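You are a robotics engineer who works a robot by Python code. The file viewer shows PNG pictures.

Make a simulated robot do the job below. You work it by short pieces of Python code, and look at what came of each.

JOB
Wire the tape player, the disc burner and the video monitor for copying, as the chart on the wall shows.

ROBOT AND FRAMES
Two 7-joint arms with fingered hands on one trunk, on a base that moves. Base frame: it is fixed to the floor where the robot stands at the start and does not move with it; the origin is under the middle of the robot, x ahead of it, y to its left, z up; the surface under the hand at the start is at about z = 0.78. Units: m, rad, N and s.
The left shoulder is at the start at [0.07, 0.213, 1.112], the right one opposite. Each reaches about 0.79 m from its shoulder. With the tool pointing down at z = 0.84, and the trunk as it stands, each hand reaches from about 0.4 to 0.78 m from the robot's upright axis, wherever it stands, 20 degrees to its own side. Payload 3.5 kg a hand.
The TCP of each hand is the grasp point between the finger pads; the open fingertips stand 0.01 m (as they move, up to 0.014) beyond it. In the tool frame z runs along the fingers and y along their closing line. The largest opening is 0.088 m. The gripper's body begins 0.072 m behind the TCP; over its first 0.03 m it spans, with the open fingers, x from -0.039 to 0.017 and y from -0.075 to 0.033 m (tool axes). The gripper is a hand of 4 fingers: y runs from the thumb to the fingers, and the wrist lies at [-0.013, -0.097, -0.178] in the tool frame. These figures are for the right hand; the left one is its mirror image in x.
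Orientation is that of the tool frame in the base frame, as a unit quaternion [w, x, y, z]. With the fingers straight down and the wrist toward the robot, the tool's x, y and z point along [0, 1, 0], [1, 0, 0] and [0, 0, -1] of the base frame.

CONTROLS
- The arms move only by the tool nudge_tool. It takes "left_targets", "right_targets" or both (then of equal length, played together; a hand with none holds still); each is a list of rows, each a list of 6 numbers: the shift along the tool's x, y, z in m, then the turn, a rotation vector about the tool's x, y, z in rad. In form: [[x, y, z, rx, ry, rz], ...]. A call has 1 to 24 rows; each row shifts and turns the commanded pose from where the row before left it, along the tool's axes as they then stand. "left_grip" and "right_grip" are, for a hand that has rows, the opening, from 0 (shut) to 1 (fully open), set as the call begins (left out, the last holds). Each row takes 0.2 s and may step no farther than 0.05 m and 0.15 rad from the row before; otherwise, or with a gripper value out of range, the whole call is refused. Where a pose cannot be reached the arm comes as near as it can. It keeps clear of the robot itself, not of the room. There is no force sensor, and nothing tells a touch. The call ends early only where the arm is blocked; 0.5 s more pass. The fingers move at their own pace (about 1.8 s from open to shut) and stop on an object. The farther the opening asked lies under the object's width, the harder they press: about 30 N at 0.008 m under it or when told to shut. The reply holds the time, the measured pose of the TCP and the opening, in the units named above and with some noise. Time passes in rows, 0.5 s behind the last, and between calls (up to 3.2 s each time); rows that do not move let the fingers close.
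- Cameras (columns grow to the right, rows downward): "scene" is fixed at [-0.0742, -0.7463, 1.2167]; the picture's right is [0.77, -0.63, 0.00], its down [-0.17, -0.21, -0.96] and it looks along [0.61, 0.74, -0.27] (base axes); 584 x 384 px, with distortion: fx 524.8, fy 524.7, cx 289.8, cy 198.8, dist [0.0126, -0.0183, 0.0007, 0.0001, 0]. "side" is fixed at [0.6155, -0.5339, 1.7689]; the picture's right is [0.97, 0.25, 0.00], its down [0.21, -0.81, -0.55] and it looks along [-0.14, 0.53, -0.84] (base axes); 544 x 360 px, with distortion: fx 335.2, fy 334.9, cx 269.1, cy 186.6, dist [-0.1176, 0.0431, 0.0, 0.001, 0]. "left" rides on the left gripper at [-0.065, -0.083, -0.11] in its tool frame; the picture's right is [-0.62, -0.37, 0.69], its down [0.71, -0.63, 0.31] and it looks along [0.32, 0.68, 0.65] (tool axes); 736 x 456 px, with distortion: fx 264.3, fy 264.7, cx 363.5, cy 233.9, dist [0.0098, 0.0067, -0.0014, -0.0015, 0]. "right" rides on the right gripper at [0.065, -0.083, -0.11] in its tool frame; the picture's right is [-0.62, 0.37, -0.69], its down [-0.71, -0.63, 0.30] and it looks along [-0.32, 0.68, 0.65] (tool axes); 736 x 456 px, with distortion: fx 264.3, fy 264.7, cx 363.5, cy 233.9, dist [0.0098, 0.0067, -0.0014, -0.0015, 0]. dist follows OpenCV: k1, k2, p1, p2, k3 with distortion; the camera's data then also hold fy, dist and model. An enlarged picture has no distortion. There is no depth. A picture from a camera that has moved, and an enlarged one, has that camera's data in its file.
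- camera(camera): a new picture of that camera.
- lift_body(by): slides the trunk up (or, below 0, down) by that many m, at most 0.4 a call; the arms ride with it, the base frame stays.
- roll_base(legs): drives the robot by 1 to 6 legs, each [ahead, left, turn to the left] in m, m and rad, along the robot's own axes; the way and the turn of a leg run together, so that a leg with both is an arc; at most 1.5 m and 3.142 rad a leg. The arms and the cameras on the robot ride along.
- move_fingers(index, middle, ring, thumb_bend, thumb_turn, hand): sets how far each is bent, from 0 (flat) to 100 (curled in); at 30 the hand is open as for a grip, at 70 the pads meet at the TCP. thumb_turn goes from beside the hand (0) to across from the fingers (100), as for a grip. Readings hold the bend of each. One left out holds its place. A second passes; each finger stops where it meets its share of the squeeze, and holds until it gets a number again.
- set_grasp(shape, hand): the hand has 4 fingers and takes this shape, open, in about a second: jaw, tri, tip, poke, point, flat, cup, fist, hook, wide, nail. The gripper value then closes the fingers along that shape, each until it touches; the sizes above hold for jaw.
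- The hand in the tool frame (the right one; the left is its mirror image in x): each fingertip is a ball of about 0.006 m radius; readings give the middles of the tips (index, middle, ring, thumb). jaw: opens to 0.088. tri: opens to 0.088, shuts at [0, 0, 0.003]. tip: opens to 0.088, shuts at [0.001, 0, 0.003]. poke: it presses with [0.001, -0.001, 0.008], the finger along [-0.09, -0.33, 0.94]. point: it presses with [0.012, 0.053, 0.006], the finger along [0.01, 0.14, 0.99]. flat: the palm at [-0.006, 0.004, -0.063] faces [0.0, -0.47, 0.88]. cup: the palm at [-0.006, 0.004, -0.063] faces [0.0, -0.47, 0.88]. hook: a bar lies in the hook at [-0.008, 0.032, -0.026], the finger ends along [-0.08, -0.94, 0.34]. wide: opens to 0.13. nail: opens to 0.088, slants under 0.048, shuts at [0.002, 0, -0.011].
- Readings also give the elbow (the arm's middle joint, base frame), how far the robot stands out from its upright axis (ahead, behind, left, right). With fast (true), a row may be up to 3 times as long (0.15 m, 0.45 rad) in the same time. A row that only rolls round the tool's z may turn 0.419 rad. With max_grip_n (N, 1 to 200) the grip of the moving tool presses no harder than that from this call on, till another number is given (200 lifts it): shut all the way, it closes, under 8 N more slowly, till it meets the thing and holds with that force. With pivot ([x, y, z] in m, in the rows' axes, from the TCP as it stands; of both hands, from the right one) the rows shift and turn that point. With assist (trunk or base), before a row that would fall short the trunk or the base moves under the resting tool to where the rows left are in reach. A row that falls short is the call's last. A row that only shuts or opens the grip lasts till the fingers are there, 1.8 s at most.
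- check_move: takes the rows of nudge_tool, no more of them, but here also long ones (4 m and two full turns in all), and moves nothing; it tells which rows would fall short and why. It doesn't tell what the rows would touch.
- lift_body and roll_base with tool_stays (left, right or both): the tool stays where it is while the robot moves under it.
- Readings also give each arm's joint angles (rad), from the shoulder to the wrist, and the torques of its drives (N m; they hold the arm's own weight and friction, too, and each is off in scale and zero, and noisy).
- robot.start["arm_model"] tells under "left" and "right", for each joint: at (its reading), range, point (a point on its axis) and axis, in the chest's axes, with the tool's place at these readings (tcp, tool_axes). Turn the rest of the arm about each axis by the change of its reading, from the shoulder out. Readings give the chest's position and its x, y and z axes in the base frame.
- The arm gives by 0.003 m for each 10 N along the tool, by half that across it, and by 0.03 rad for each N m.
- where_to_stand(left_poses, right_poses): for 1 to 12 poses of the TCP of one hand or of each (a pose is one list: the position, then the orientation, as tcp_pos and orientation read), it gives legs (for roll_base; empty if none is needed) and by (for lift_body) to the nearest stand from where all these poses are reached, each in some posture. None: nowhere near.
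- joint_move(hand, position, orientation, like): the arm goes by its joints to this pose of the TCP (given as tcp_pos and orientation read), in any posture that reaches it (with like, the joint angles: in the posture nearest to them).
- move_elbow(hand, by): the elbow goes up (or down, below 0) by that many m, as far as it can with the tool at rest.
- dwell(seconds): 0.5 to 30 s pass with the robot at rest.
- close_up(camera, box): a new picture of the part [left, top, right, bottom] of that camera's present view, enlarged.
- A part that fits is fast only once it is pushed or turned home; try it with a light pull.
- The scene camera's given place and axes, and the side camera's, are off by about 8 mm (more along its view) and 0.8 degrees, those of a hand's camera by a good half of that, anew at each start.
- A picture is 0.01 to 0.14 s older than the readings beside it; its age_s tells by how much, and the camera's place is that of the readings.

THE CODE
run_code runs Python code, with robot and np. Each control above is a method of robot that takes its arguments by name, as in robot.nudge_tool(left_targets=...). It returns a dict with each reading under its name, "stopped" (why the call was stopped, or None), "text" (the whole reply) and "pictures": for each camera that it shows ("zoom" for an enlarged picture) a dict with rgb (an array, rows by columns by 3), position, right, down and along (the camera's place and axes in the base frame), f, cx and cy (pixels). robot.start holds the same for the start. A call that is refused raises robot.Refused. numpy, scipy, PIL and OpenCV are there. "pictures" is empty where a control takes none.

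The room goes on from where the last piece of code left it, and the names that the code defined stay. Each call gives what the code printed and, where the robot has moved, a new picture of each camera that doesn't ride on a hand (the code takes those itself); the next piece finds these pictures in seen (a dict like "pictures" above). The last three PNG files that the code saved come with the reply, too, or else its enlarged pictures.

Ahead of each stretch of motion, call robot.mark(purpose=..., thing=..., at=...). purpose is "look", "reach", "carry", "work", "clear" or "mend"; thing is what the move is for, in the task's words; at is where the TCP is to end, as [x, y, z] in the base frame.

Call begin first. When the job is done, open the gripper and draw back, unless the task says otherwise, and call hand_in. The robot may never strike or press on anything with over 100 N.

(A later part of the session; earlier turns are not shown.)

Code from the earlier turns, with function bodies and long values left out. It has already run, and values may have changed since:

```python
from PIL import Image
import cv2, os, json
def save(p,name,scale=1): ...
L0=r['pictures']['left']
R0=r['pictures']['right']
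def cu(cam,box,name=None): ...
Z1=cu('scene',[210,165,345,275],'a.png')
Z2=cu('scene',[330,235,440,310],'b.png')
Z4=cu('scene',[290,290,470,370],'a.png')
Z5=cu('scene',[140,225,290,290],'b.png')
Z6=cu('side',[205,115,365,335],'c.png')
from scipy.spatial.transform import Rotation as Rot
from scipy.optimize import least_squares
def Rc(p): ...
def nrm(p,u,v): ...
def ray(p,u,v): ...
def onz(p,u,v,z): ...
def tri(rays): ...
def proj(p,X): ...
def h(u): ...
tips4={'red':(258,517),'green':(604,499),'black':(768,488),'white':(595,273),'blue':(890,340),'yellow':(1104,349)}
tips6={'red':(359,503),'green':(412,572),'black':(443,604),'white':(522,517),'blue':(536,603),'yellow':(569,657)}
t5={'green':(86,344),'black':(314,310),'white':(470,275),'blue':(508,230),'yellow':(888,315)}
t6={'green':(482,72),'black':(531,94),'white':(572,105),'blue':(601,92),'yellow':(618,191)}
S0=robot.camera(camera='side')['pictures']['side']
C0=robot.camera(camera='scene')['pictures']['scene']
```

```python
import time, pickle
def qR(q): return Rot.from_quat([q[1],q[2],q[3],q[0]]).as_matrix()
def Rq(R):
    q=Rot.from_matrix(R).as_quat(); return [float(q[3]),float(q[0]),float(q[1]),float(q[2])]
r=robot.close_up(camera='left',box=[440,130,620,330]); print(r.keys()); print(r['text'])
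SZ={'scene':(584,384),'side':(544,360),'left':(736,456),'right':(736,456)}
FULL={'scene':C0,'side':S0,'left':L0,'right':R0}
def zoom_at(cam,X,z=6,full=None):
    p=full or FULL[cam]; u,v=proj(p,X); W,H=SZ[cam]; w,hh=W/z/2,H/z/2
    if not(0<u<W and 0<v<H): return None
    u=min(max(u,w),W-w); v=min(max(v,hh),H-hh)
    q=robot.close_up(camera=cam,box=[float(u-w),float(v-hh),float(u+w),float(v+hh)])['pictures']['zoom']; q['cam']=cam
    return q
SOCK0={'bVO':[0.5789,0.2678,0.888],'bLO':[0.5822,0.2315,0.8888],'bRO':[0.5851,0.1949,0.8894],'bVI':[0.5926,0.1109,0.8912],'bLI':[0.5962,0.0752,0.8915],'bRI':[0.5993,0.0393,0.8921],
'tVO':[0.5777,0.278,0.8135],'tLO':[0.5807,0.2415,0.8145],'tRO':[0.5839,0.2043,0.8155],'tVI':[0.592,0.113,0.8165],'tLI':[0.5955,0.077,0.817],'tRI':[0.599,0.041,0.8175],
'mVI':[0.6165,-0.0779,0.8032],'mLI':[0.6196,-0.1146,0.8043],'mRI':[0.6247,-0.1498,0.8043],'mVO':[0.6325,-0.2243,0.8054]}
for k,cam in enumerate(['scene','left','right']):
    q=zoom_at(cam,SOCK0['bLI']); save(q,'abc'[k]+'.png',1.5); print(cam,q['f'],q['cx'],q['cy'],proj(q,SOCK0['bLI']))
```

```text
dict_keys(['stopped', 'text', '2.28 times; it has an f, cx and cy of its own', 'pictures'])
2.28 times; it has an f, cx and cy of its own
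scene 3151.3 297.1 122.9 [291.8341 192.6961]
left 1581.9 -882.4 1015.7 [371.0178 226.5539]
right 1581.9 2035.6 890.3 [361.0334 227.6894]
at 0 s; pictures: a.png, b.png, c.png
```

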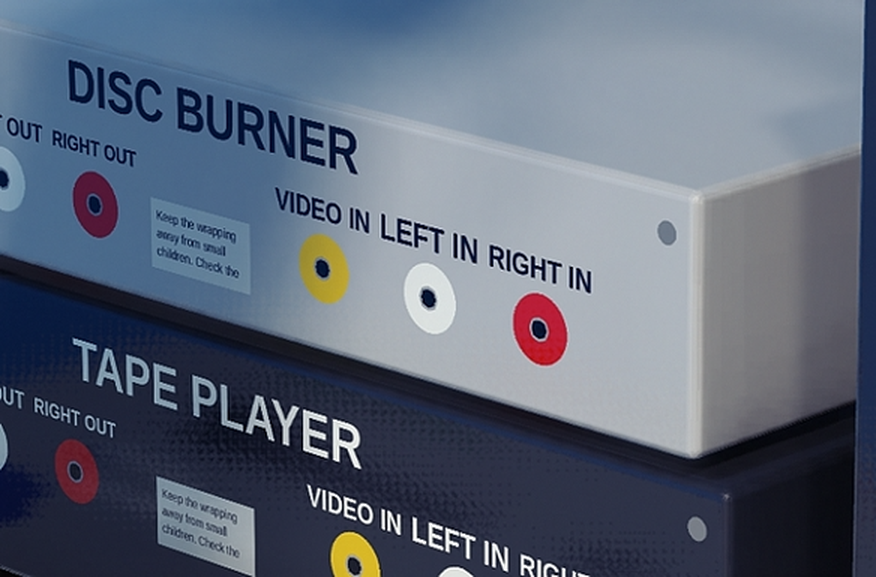

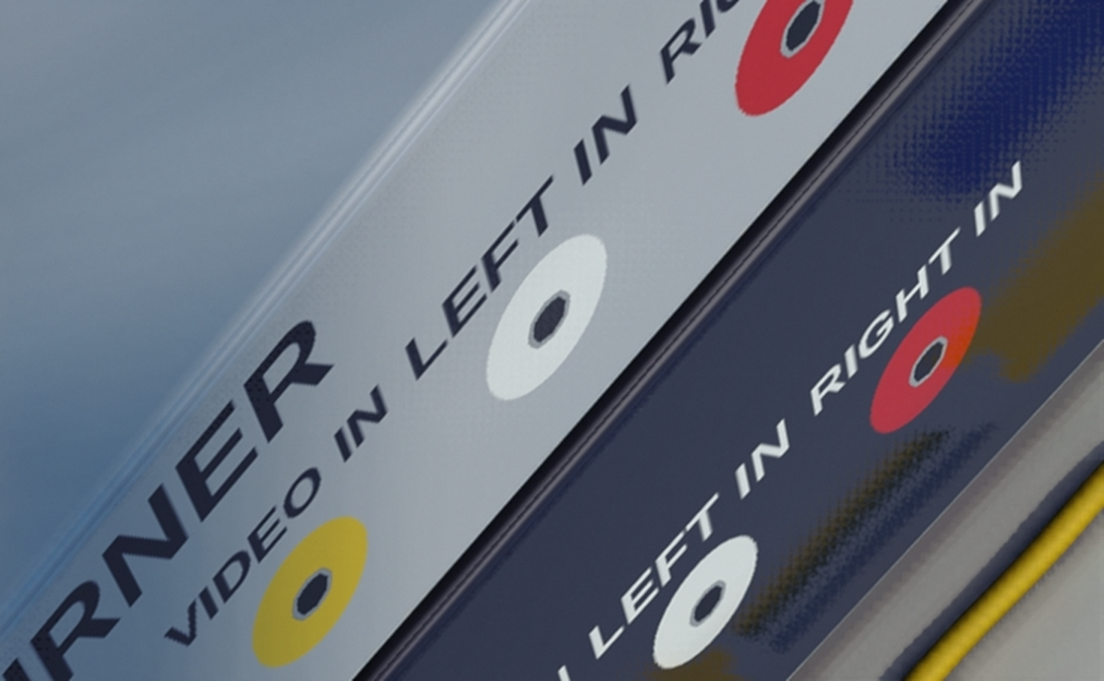

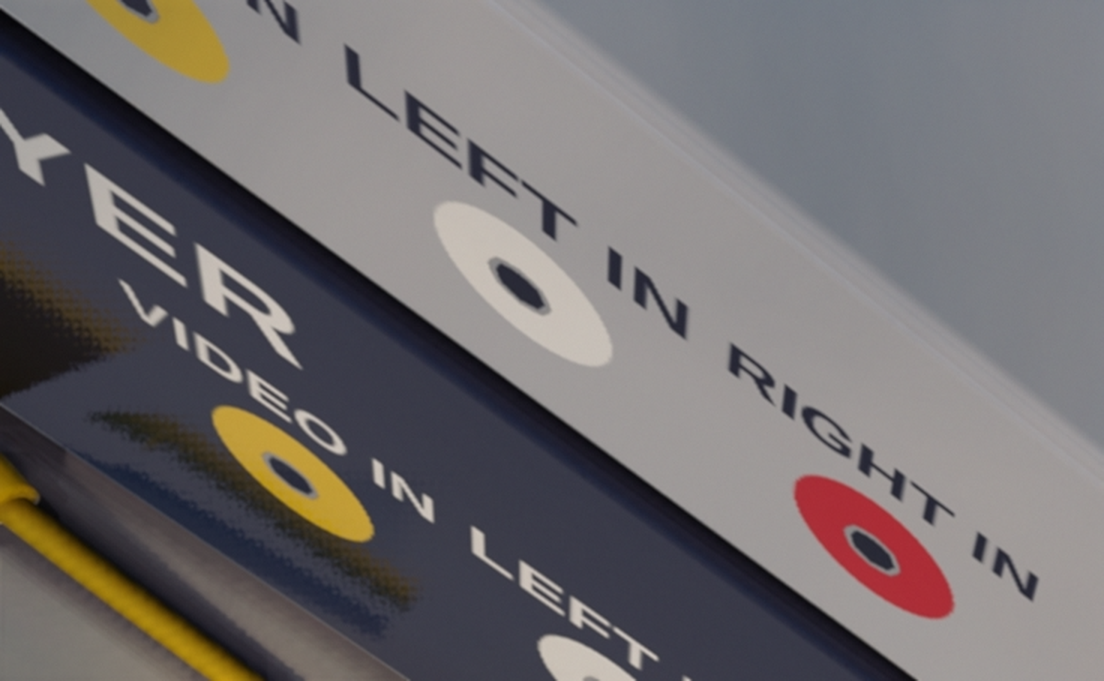

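```python
from scipy import ndimage as ndi
TH=np.radians(5.5); U=np.array([np.cos(TH),np.sin(TH),0]); Lv=np.array([-np.sin(TH),np.cos(TH),0]); Zv=np.array([0,0,1.])
def projv(p,X):
    c=(np.asarray(X)-p['position'])@Rc(p)
    return np.stack([p['f']*c[...,0]/c[...,2]+p['cx'],p['f']*c[...,1]/c[...,2]+p['cy']],-1)
def rectify(p,X,ax,ay,half=0.02,res=0.0001,halfy=None):
    halfy=halfy or half
    a=np.arange(-half,half+res/2,res); b=np.arange(-halfy,halfy+res/2,res)
    P=np.array(X)+a[None,:,None]*ax+b[:,None,None]*ay
    uv=(projv(p,P)-0.5).astype(np.float32)
    return cv2.remap(p['rgb'],uv[...,0],uv[...,1],cv2.INTER_CUBIC)
def find_sock(p,X,half=0.024):
    res=0.0001
    im=rectify(p,X,-Lv,-Zv,half,res).astype(np.float32)
    g=im.max(2); n=im.shape[0]; c0=(n-1)/2
    yy,xx=np.mgrid[-110:111,-110:111]; rr=np.hypot(xx,yy)
    k=((rr>42)&(rr<95))/((rr>42)&(rr<95)).sum()-(rr<24)/(rr<24).sum()
    s=cv2.filter2D(np.log(g+10),-1,k.astype(np.float32),borderType=cv2.BORDER_REPLICATE)
    # require uniform ring
    kr=(((rr>42)&(rr<95))/((rr>42)&(rr<95)).sum()).astype(np.float32)
    lg=np.log(g+10); var=cv2.filter2D(lg*lg,-1,kr)-cv2.filter2D(lg,-1,kr)**2
    s=s-2*np.sqrt(np.maximum(var,0))
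    m=115; s[:m]=s[-m:]=-9; s[:,:m]=s[:,-m:]=-9
    y,x=np.unravel_index(s.argmax(),s.shape); sc=s.max(); c=np.array([x,y],float)
    ims=cv2.GaussianBlur(im,(0,0),1.5)
    for it in range(2):
        th=np.linspace(0,2*np.pi,90,endpoint=False); rs=np.arange(80,135,0.5)
        px=(c[0]+np.cos(th)[:,None]*rs).astype(np.float32); py=(c[1]+np.sin(th)[:,None]*rs).astype(np.float32)
        pr=cv2.remap(ims,px,py,cv2.INTER_LINEAR); gr=np.linalg.norm(np.gradient(pr,axis=1),axis=2)
        gr=ndi.gaussian_filter1d(gr,3,axis=1)
        ri=rs[gr.argmax(1)]; pts=c+np.c_[np.cos(th),np.sin(th)]*ri[:,None]
        def f(v):
            d=pts-v[:2]; a=np.arctan2(d[:,1],d[:,0]); return np.hypot(*d.T)-(v[2]+v[3]*np.cos(2*a)+v[4]*np.sin(2*a))
        so=least_squares(f,[*c,105,0,0],loss='cauchy',f_scale=1.0); c=so.x[:2]
    inl=(np.abs(f(so.x))<2.5).mean()
    Xc=np.array(X)-Lv*(c[0]-c0)*res-Zv*(c[1]-c0)*res
    vis=im.astype(np.uint8).copy(); cv2.circle(vis,(int(round(c[0])),int(round(c[1]))),int(so.x[2]),(0,255,0),1); cv2.drawMarker(vis,(int(round(c[0])),int(round(c[1]))),(0,255,0),0,15,1)
    return dict(uv=projv(p,Xc),X=Xc,score=sc,inl=inl,r=so.x[2]*res,vis=vis)
def sheet(ims,name,cols=8,size=160):
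    rows=(len(ims)+cols-1)//cols; S=np.zeros((rows*size,cols*size,3),np.uint8)
    for i,(im,t) in enumerate(ims):
        a=cv2.resize(im,(size,size),interpolation=cv2.INTER_AREA); cv2.putText(a,t,(2,12),0,0.42,(0,255,255),1); S[i//cols*size:(i//cols+1)*size,i%cols*size:(i%cols+1)*size]=a
    Image.fromarray(S).save(name)
def meta(p): return {k:v for k,v in p.items() if k!='rgb'}
OBS=[]  # (cam, meta, feature, uv, sigma_px, tag)
ims=[]
for cam in ['scene','left','right']:
    for k,X in SOCK0.items():
        q=zoom_at(cam,X)
        if q is None: continue
        d=find_sock(q,X)
        ok=d['inl']>0.75 and 0.0095<d['r']<0.012 and d['score']>0.3
        ims.append((d['vis'],f"{cam} {k} {'ok' if ok else 'X'} {d['inl']:.2f}"))
        print(cam,k,round(d['score'],2),round(d['inl'],2),round(d['r'],4),(d['X']-X)*1000,q['position'])
        if ok: OBS.append((cam,meta(q),k,d['uv'],0.5,'start'))
sheet(ims,'a.png')
```

```text
scene bVO 1.03 0.91 0.0086 [-0.3798  3.9443 -2.4464] [-0.0742 -0.7463  1.2167]
scene bLO 0.88 0.93 0.0087 [-0.3533  3.6692 -2.7221] [-0.0742 -0.7463  1.2167]
scene bRO 0.04 0.24 0.012 [ 0.9254 -9.6108 12.2796] [-0.0742 -0.7463  1.2167]
scene bVI 0.91 0.84 0.0086 [-0.2794  2.9015 -3.0867] [-0.0742 -0.7463  1.2167]
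scene bLI 1.13 0.93 0.0086 [-0.2582  2.6816 -2.9865] [-0.0742 -0.7463  1.2167]
scene bRI 1.05 0.94 0.0085 [-0.2315  2.4038 -3.0938] [-0.0742 -0.7463  1.2167]
scene tVO 0.03 0.94 0.0086 [-0.3248  3.3736 -1.9318] [-0.0742 -0.7463  1.2167]
scene tLO 0.11 0.97 0.0086 [-0.2536  2.6335 -2.0464] [-0.0742 -0.7463  1.2167]
scene tRO 0.03 0.92 0.0086 [-0.2948  3.0615 -2.3162] [-0.0742 -0.7463  1.2167]
scene tVI 0.08 0.89 0.0086 [  0.9672 -10.0449  -1.4691] [-0.0742 -0.7463  1.2167]
scene tLI 0.2 1.0 0.0085 [ 0.9539 -9.9071 -1.6233] [-0.0742 -0.7463  1.2167]
scene tRI 0.41 0.89 0.0086 [ 0.9607 -9.9778 -1.5573] [-0.0742 -0.7463  1.2167]
scene mVI 0.01 0.9 0.0086 [-0.1434  1.4891 -0.9533] [-0.0742 -0.7463  1.2167]
scene mLI 0.1 1.0 0.0086 [-0.163   1.6931 -1.2983] [-0.0742 -0.7463  1.2167]
scene mRI 0.3 0.9 0.0086 [-0.2054  2.1333 -1.7308] [-0.0742 -0.7463  1.2167]
scene mVO 0.14 0.96 0.0086 [-0.1813  1.8827 -2.1718] [-0.0742 -0.7463  1.2167]
left bVO 0.85 0.94 0.0087 [ 0.1713 -1.779   3.8376] [0.4028 0.2186 1.1798]
left bLO 0.74 0.96 0.0087 [ 0.1642 -1.7049  3.8077] [0.4028 0.2186 1.1798]
left bRO 0.18 0.98 0.0086 [ 0.1041 -1.0815  4.6018] [0.4028 0.2186 1.1798]
left bVI 0.74 0.89 0.0085 [-0.0463  0.4805  4.6249] [0.4028 0.2186 1.1798]
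left bLI 0.76 0.94 0.0086 [-0.0459  0.4772  4.4994] [0.4028 0.2186 1.1798]
left bRI 0.78 0.93 0.0085 [-0.1301  1.3516  4.8547] [0.4028 0.2186 1.1798]
left tVO 0.07 0.93 0.0088 [ 0.1876 -1.9487  2.9866] [0.4028 0.2186 1.1798]
left tLO 0.18 0.98 0.0087 [ 0.1783 -1.8515  3.5426] [0.4028 0.2186 1.1798]
left tRO 0.0 0.97 0.0087 [ 0.0716 -0.7438  3.8002] [0.4028 0.2186 1.1798]
left tVI 0.01 0.78 0.0086 [  1.1177 -11.608    5.6319] [0.4028 0.2186 1.1798]
left tLI 0.02 0.97 0.0086 [  1.0698 -11.1106   5.516 ] [0.4028 0.2186 1.1798]
left tRI 0.01 0.87 0.0086 [  1.0221 -10.615    5.4687] [0.4028 0.2186 1.1798]
left mVI -0.02 0.33 0.0119 [-0.5351  5.5572 -0.6864] [0.4028 0.2186 1.1798]
right bVI 0.64 0.87 0.0086 [-0.176   1.8275  6.8794] [ 0.4568 -0.0833  1.2081]
right bLI 0.82 0.93 0.0086 [-0.1605  1.6669  7.5863] [ 0.4568 -0.0833  1.2081]
right bRI 0.82 0.93 0.0084 [-0.1577  1.6376  8.999 ] [ 0.4568 -0.0833  1.2081]
right tVI 0.03 0.83 0.0087 [  1.0197 -10.59     9.2074] [ 0.4568 -0.0833  1.2081]
right tLI -0.04 0.24 0.0094 [-0.4253  4.4166 -6.5682] [ 0.4568 -0.0833  1.2081]
right tRI -0.01 0.21 0.0107 [-0.4803  4.9883 -2.2707] [ 0.4568 -0.0833  1.2081]
right mVI 0.05 0.87 0.0087 [ 0.104  -1.0796  3.5893] [ 0.4568 -0.0833  1.2081]
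right mLI -0.05 0.99 0.0087 [ 0.0091 -0.0941  5.3285] [ 0.4568 -0.0833  1.2081]
right mRI -0.01 0.9 0.0088 [ 0.1182 -1.2272  2.5627] [ 0.4568 -0.0833  1.2081]
right mVO 0.01 0.97 0.0087 [ 0.09   -0.9349  3.4804] [ 0.4568 -0.0833  1.2081]
at 0 s; pictures: a.png
```

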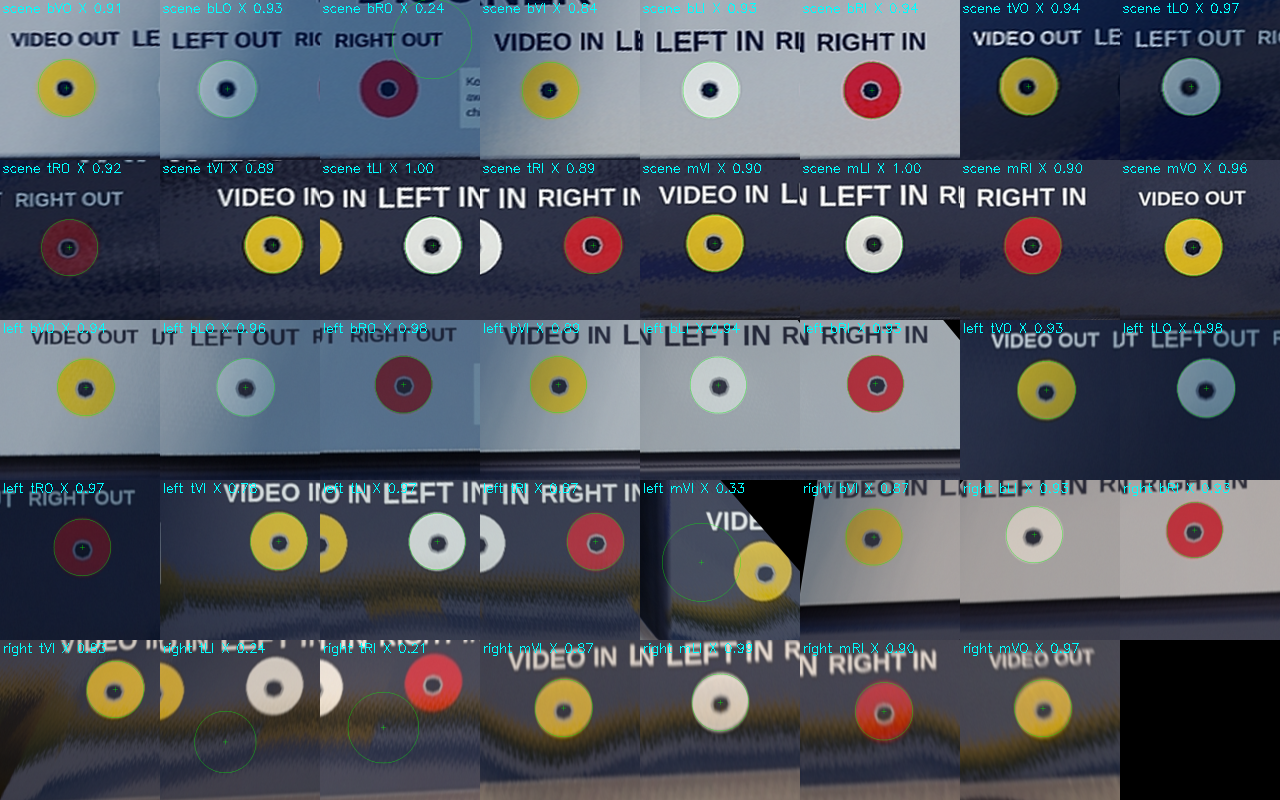

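```python
def find_sock(p,X,half=0.024):
    res=0.0001
    im=rectify(p,X,-Lv,-Zv,half,res).astype(np.float32)
    g=im.max(2); n=im.shape[0]; c0=(n-1)/2
    yy,xx=np.mgrid[-90:91,-90:91]; rr=np.hypot(xx,yy)
    kr=(((rr>38)&(rr<76))/((rr>38)&(rr<76)).sum()).astype(np.float32)
    k=kr-(rr<18)/(rr<18).sum()
    lg=np.log(g+10)
    s=cv2.filter2D(lg,-1,k.astype(np.float32),borderType=cv2.BORDER_REPLICATE)
    var=cv2.filter2D(lg*lg,-1,kr)-cv2.filter2D(lg,-1,kr)**2
    s=s-2*np.sqrt(np.maximum(var,0))
    m=90; s[:m]=s[-m:]=-9; s[:,:m]=s[:,-m:]=-9
    y,x=np.unravel_index(s.argmax(),s.shape); sc=s.max(); c=np.array([x,y],float)
    ims=cv2.GaussianBlur(im,(0,0),1.5)
    for it in range(2):
        th=np.linspace(0,2*np.pi,90,endpoint=False); rs=np.arange(65,108,0.5)
        px=(c[0]+np.cos(th)[:,None]*rs).astype(np.float32); py=(c[1]+np.sin(th)[:,None]*rs).astype(np.float32)
        pr=cv2.remap(ims,px,py,cv2.INTER_LINEAR); gr=np.linalg.norm(np.gradient(pr,axis=1),axis=2)
        gr=ndi.gaussian_filter1d(gr,3,axis=1)
        ri=rs[gr.argmax(1)]; pts=c+np.c_[np.cos(th),np.sin(th)]*ri[:,None]
        def f(v):
            d=pts-v[:2]; a=np.arctan2(d[:,1],d[:,0]); return np.hypot(*d.T)-(v[2]+v[3]*np.cos(2*a)+v[4]*np.sin(2*a))
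        so=least_squares(f,[*c,86,0,0],loss='cauchy',f_scale=1.0); c=so.x[:2]
    inl=(np.abs(f(so.x))<2.5).mean()
    Xc=np.array(X)-Lv*(c[0]-c0)*res-Zv*(c[1]-c0)*res
    vis=im.astype(np.uint8).copy(); cv2.circle(vis,(int(round(c[0])),int(round(c[1]))),int(so.x[2]),(0,255,0),1); cv2.drawMarker(vis,(int(round(c[0])),int(round(c[1]))),(0,255,0),0,15,1)
    r=so.x[2]*res
    return dict(uv=projv(p,Xc),X=Xc,score=sc,inl=inl,r=r,vis=vis,ok=bool(inl>0.75 and 0.008<r<0.0092 and sc>0.1))
SOCK0.update({'tVI':[0.593,0.102,0.8165],'tLI':[0.5965,0.066,0.817],'tRI':[0.600,0.030,0.8175]})
OBS=[]
for cam in ['scene','left','right']:
    for k,X in SOCK0.items():
        q=zoom_at(cam,X)
        if q is None: continue
        d=find_sock(q,X,0.027)
        if d['ok']: OBS.append((cam,meta(q),k,d['uv'],0.5,'start'))
        else: print('miss',cam,k,d['score'],d['inl'],d['r'])
print(len(OBS))
TIP0={'red_R':[0.4108,-0.2434,0.785],'green_R':[0.4773,-0.2914,0.785],'black_R':[0.5123,-0.3112,0.785],'white_R':[0.5619,-0.2155,0.785],'blue_R':[0.5923,-0.288,0.785],'yellow_R':[0.6307,-0.3251,0.785],
'green_L':[0.3836,0.3125,0.782],'black_L':[0.4491,0.2955,0.782],'white_L':[0.5004,0.2922,0.782],'blue_L':[0.5303,0.3211,0.782],'yellow_L':[0.5777,0.1813,0.782],'red_L':[0.346,0.275,0.782]}
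PZ={}
for k,X in TIP0.items():
    c=np.array(X)+Lv*(0.025 if k[-1]=='R' else -0.025)
    for cam in FULL:
        q=zoom_at(cam,c)
        if q is not None: PZ[k,cam]=q
print(PZ.keys())
save(PZ['green_L','left'],'a.png',1.5); save(PZ['green_R','right'],'b.png',1.5); save(PZ['green_R','scene'],'c.png',2)
```

```text
39
dict_keys([('red_R', 'scene'), ('red_R', 'side'), ('green_R', 'scene'), ('green_R', 'side'), ('green_R', 'right'), ('black_R', 'scene'), ('black_R', 'side'), ('black_R', 'right'), ('white_R', 'scene'), ('white_R', 'side'), ('white_R', 'right'), ('blue_R', 'scene'), ('blue_R', 'side'), ('blue_R', 'right'), ('yellow_R', 'scene'), ('yellow_R', 'side'), ('yellow_R', 'right'), ('green_L', 'scene'), ('green_L', 'side'), ('green_L', 'left'), ('black_L', 'scene'), ('black_L', 'side'), ('black_L', 'left'), ('white_L', 'scene'), ('white_L', 'side'), ('white_L', 'left'), ('blue_L', 'scene'), ('blue_L', 'side'), ('blue_L', 'left'), ('yellow_L', 'scene'), ('yellow_L', 'side'), ('yellow_L', 'left'), ('red_L', 'scene'), ('red_L', 'side'), ('red_L', 'left')])
at 0 s; pictures: a.png, b.png, c.png
```

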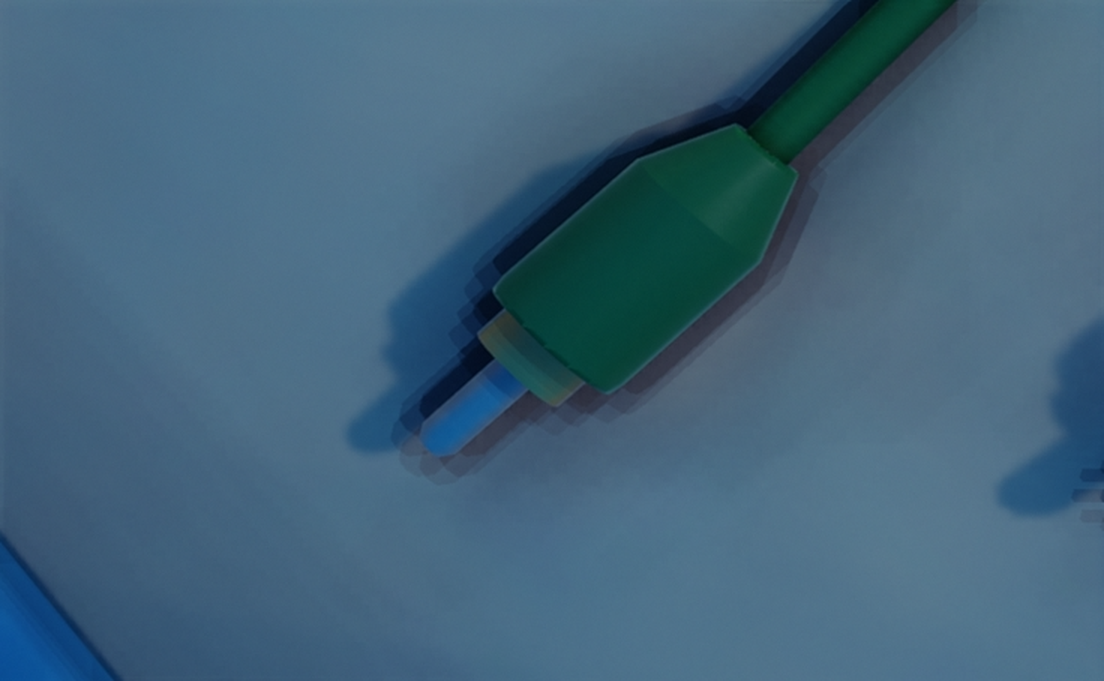

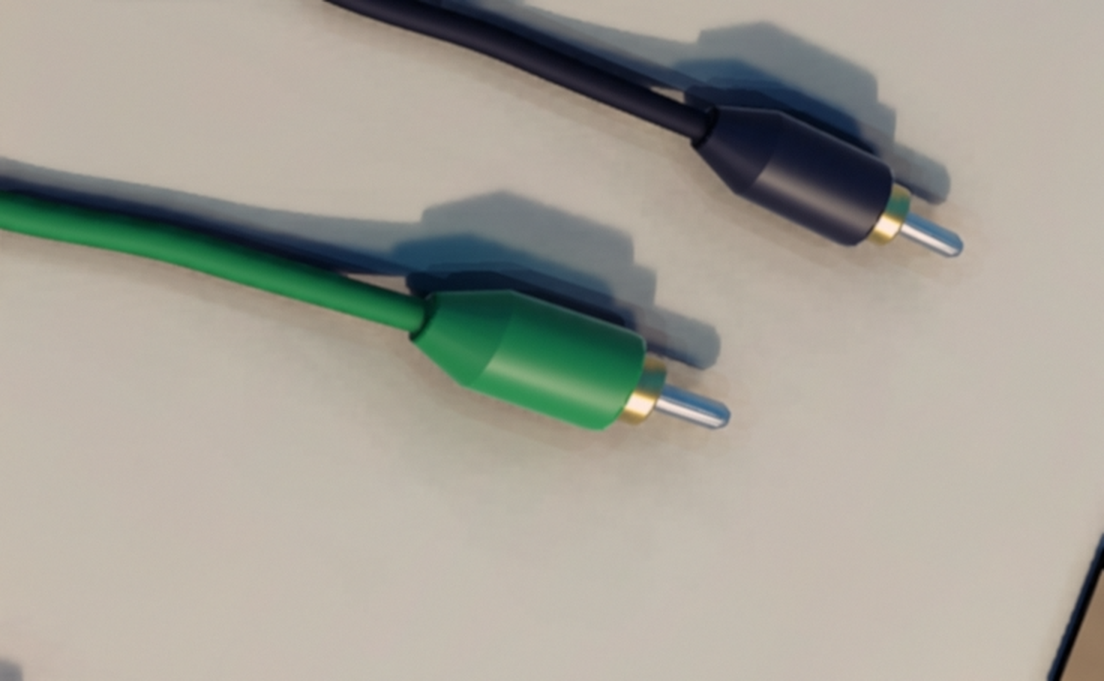

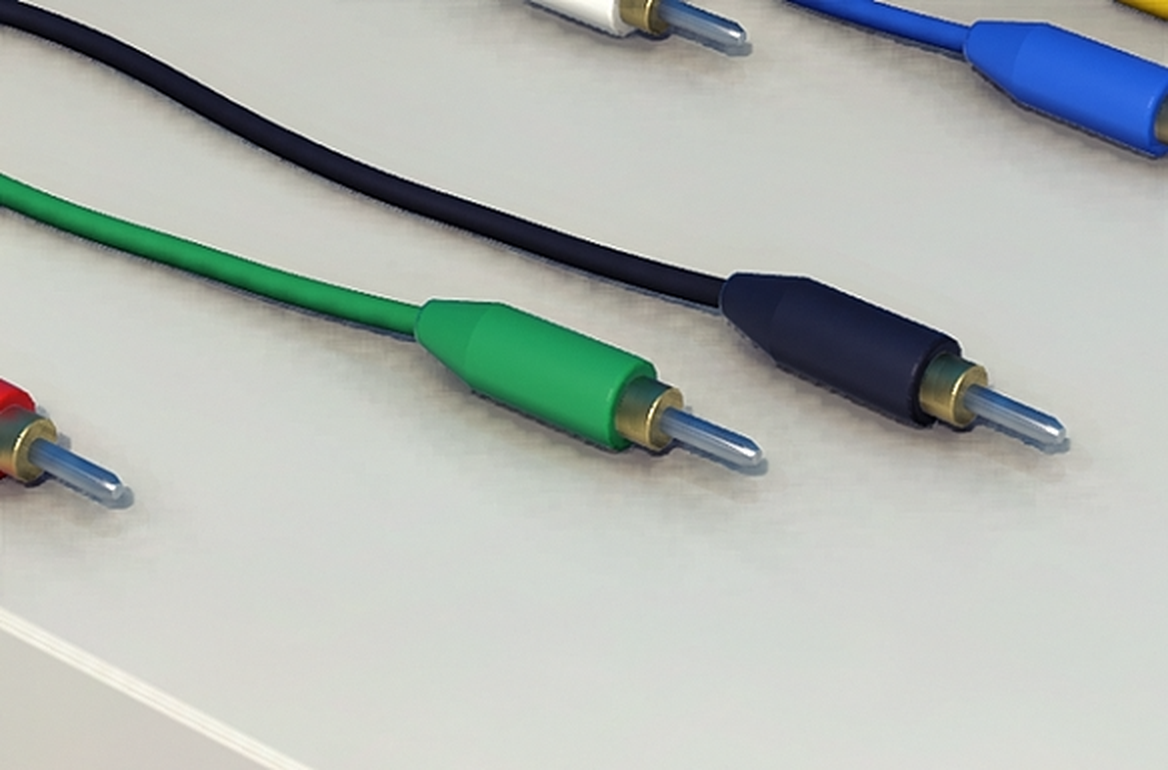

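```python
def unit(v): v=np.asarray(v,float); return v/np.linalg.norm(v)
def plugview(p,tip,d,res=0.0001):
    c=np.array(tip)-d*0.026; s=unit(np.cross(d,p['position']-c))
    return rectify(p,c,d,s,0.04,res,0.016)
ims=[]
for k,cam in [('green_R','scene'),('green_R','side'),('green_R','right'),('green_L','left'),('green_L','side'),('green_L','scene')]:
    d=-Lv if k[-1]=='R' else Lv
    im=plugview(PZ[k,cam],TIP0[k],d).copy()
    for x in range(0,801,50): cv2.line(im,(x,0),(x,8 if x%100 else 16),(255,255,0),1)
    ims.append(im)
Image.fromarray(np.vstack([np.hstack([ims[i],ims[i+3]]) for i in range(3)])).save('a.png')
```

```text
at 0 s; pictures: a.png
```

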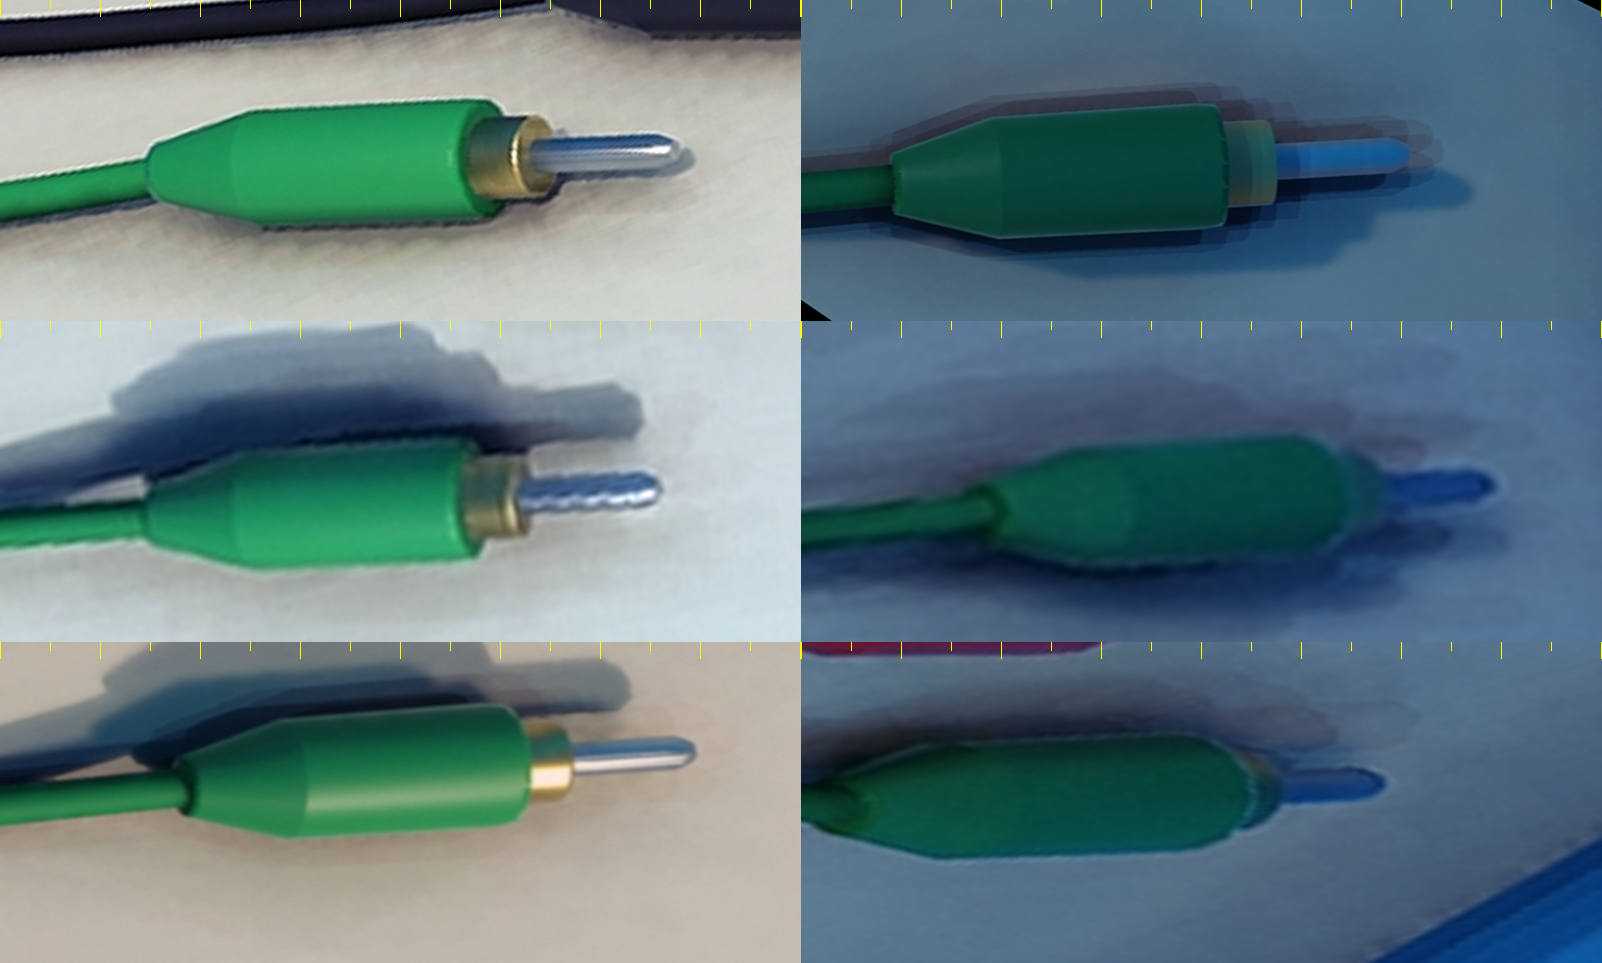

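```python
PARTS=[[(0.0016*(1-np.cos(t)),0.0016*np.sin(t)) for t in np.linspace(0.01,np.pi/2,6)]+[(0.0135,0.0016)],
       [(0.0135,0.0038),(0.0139,0.0042),(0.0185,0.0042)],
       [(0.0185,0.0052),(0.0193,0.006),(0.041,0.006),(0.0515,0.003)]]
def perp(d):
    a=unit(np.cross(d,[0,0,1.] if abs(d[2])<0.9 else [1.,0,0])); return a,np.cross(d,a)
def outline(p,tip,d,step=0.0006):
    # returns 3D points on the silhouette (as a, radial vector), 2D normals
    e1,e2=perp(d); th=np.linspace(0,2*np.pi,72,endpoint=False); C=np.cos(th)[:,None]*e1+np.sin(th)[:,None]*e2
    hulls=[];out=[]
    for pi,part in enumerate(PARTS):
        A=np.concatenate([np.full(72,a) for a,r in part]); Rv=np.concatenate([C*r for a,r in part])
        P=tip-A[:,None]*d+Rv; uv=projv(p,P); idx=cv2.convexHull(uv.astype(np.float32),returnPoints=False)[:,0]
        hulls.append((uv[idx],A[idx],Rv[idx]))
    facing=np.dot(p['position']-tip,d)>0
    for pi,(uv,A,Rv) in enumerate(hulls):
        n=len(uv); P=tip-A[:,None]*d+Rv; seg=np.linalg.norm(np.roll(P,-1,0)-P,axis=1); cum=np.r_[0,np.cumsum(seg)]; cen=uv.mean(0)
        for s in np.arange(0,cum[-1],step*(0.6 if pi==0 else 1)):
            i=np.searchsorted(cum,s,side='right')-1; j=(i+1)%n; w=(s-cum[i])/max(seg[i],1e-9)
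            q=uv[i]*(1-w)+uv[j]*w; t=uv[j]-uv[i]
            if np.linalg.norm(t)<1e-6: continue
            nn=unit([t[1],-t[0]]); nn=nn if nn@(q-cen)>0 else -nn
            a=A[i]*(1-w)+A[j]*w; rv=Rv[i]*(1-w)+Rv[j]*w
            hid=False
            for pj,(u2,_,_) in enumerate(hulls):
                if pj!=pi and cv2.pointPolygonTest(u2.astype(np.float32),(float(q[0]),float(q[1])),True)>-0.5:
                    front=(pi<pj)==facing
                    if not front or (pi==0 and a>0.013) or (pi==1 and a>0.018): hid=True
            if not hid: out.append((a,*rv,*q,*nn,pi))
    return np.array(out)
def gradimg(p,sig=1.0):
    key='_g%.1f'%sig
    if key not in p:
        im=np.sqrt(p['rgb'].astype(np.float32)+4)*16
        lab=np.stack([im.mean(2),(im[...,0]-im[...,1])*1.3,(im[...,2]-(im[...,0]+im[...,1])/2)*1.3],-1)
        p[key]=(ndi.gaussian_filter(lab,(sig,sig,0),order=(0,1,0)),ndi.gaussian_filter(lab,(sig,sig,0),order=(1,0,0)))
    return p[key]
def edge_resp(p,uv,nn,sig=1.0):
    gx,gy=gradimg(p,sig); sh=uv.shape[:-1]; m=(uv-0.5).astype(np.float32).reshape(-1,uv.shape[-2],2)
    a=cv2.remap(gx,m[...,0],m[...,1],cv2.INTER_LINEAR).reshape(*sh,3); b=cv2.remap(gy,m[...,0],m[...,1],cv2.INTER_LINEAR).reshape(*sh,3)
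    gn=np.linalg.norm(a*nn[...,0:1]+b*nn[...,1:2],axis=-1); gt=np.linalg.norm(-a*nn[...,1:2]+b*nn[...,0:1],axis=-1)
    return np.maximum(gn-0.7*gt,0)
def fit2d(p,tip,d,rng=0.008,arng=8,amax=1):
    tip=np.array(tip,float); c=tip-d*0.026; s=unit(np.cross(d,p['position']-c)); nrm_=np.cross(d,s)
    best=(0,0,0)
    for (r_,st,ar,ast,sig) in [(rng,0.0004,arng,1.5,1.5),(0.0007,0.0001,1.5,0.25,1.0)]:
        sc=[];b0=best
        for an in np.arange(-ar,ar+1e-6,ast)+b0[2]:
            dd=d*np.cos(np.radians(an))+s*np.sin(np.radians(an)); tt=c+d*b0[0]+s*b0[1]+dd*0.026
            O=outline(p,tt,dd); O=O[O[:,0]<amax]; P=tt-O[:,:1]*dd+O[:,1:4]
            g=np.arange(-r_,r_+1e-9,st); G=np.stack(np.meshgrid(g,g),-1).reshape(-1,2)
            uv=projv(p,P[None]+(G[:,:1]*d+G[:,1:]*s)[:,None]); e=np.sqrt(edge_resp(p,uv,O[None,:,6:8],sig)).mean(1)
            i=e.argmax(); sc.append((e[i],b0[0]+G[i,0],b0[1]+G[i,1],an))
        bb=max(sc); best=bb[1:]
    an=np.radians(best[2]); dd=d*np.cos(an)+s*np.sin(an); tt=c+d*best[0]+s*best[1]+dd*0.026
    return tt,dd,bb[0]
def drawplug(p,tip,d,res=0.00016,half=0.036,halfy=0.014):
    c=np.array(tip)-d*0.026; s=unit(np.cross(d,p['position']-c)); im=rectify(p,c,d,s,half,res,halfy).copy()
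    im=np.clip(im*(200/max(np.percentile(im,99),60)),0,255).astype(np.uint8)
    O=outline(p,np.array(tip),d,0.0012); n=np.cross(d,s)
    for o in O:
        P=tip-o[0]*d+o[1:4]; v=P-p['position']; Q=p['position']+v*((c-p['position'])@n)/(v@n)
        x,y=int(round(((Q-c)@d+half)/res)),int(round(((Q-c)@s+halfy)/res))
        cv2.circle(im,(x,y),1,(255,0,255),-1)
    return im
def grid(ims,name,cols=3):
    hh=max(i.shape[0] for i,t in ims); w=max(i.shape[1] for i,t in ims); rows=(len(ims)+cols-1)//cols
    S=np.zeros((rows*hh,cols*w,3),np.uint8)
    for k,(im,t) in enumerate(ims):
        im=np.ascontiguousarray(im); cv2.putText(im,t,(3,14),0,0.5,(255,255,0),1); S[k//cols*hh:k//cols*hh+im.shape[0],k%cols*w:k%cols*w+im.shape[1]]=im
    Image.fromarray(S).save(name)
F2={}; imsR=[];imsL=[]
t0=time.time()
for (k,cam),q in PZ.items():
    d=-Lv if k[-1]=='R' else Lv
    tt,dd,sc=fit2d(q,TIP0[k],d,0.012 if k!='red_L' else 0.018,10); F2[k,cam]=(tt,dd,sc)
    (imsR if k[-1]=='R' else imsL).append((drawplug(q,tt,dd),f'{k} {cam} {sc:.2f}'))
grid(imsR,'a.png');grid(imsL,'b.png'); print(time.time()-t0)
```

```text
184.2549831867218
at 0 s; pictures: a.png, b.png
```

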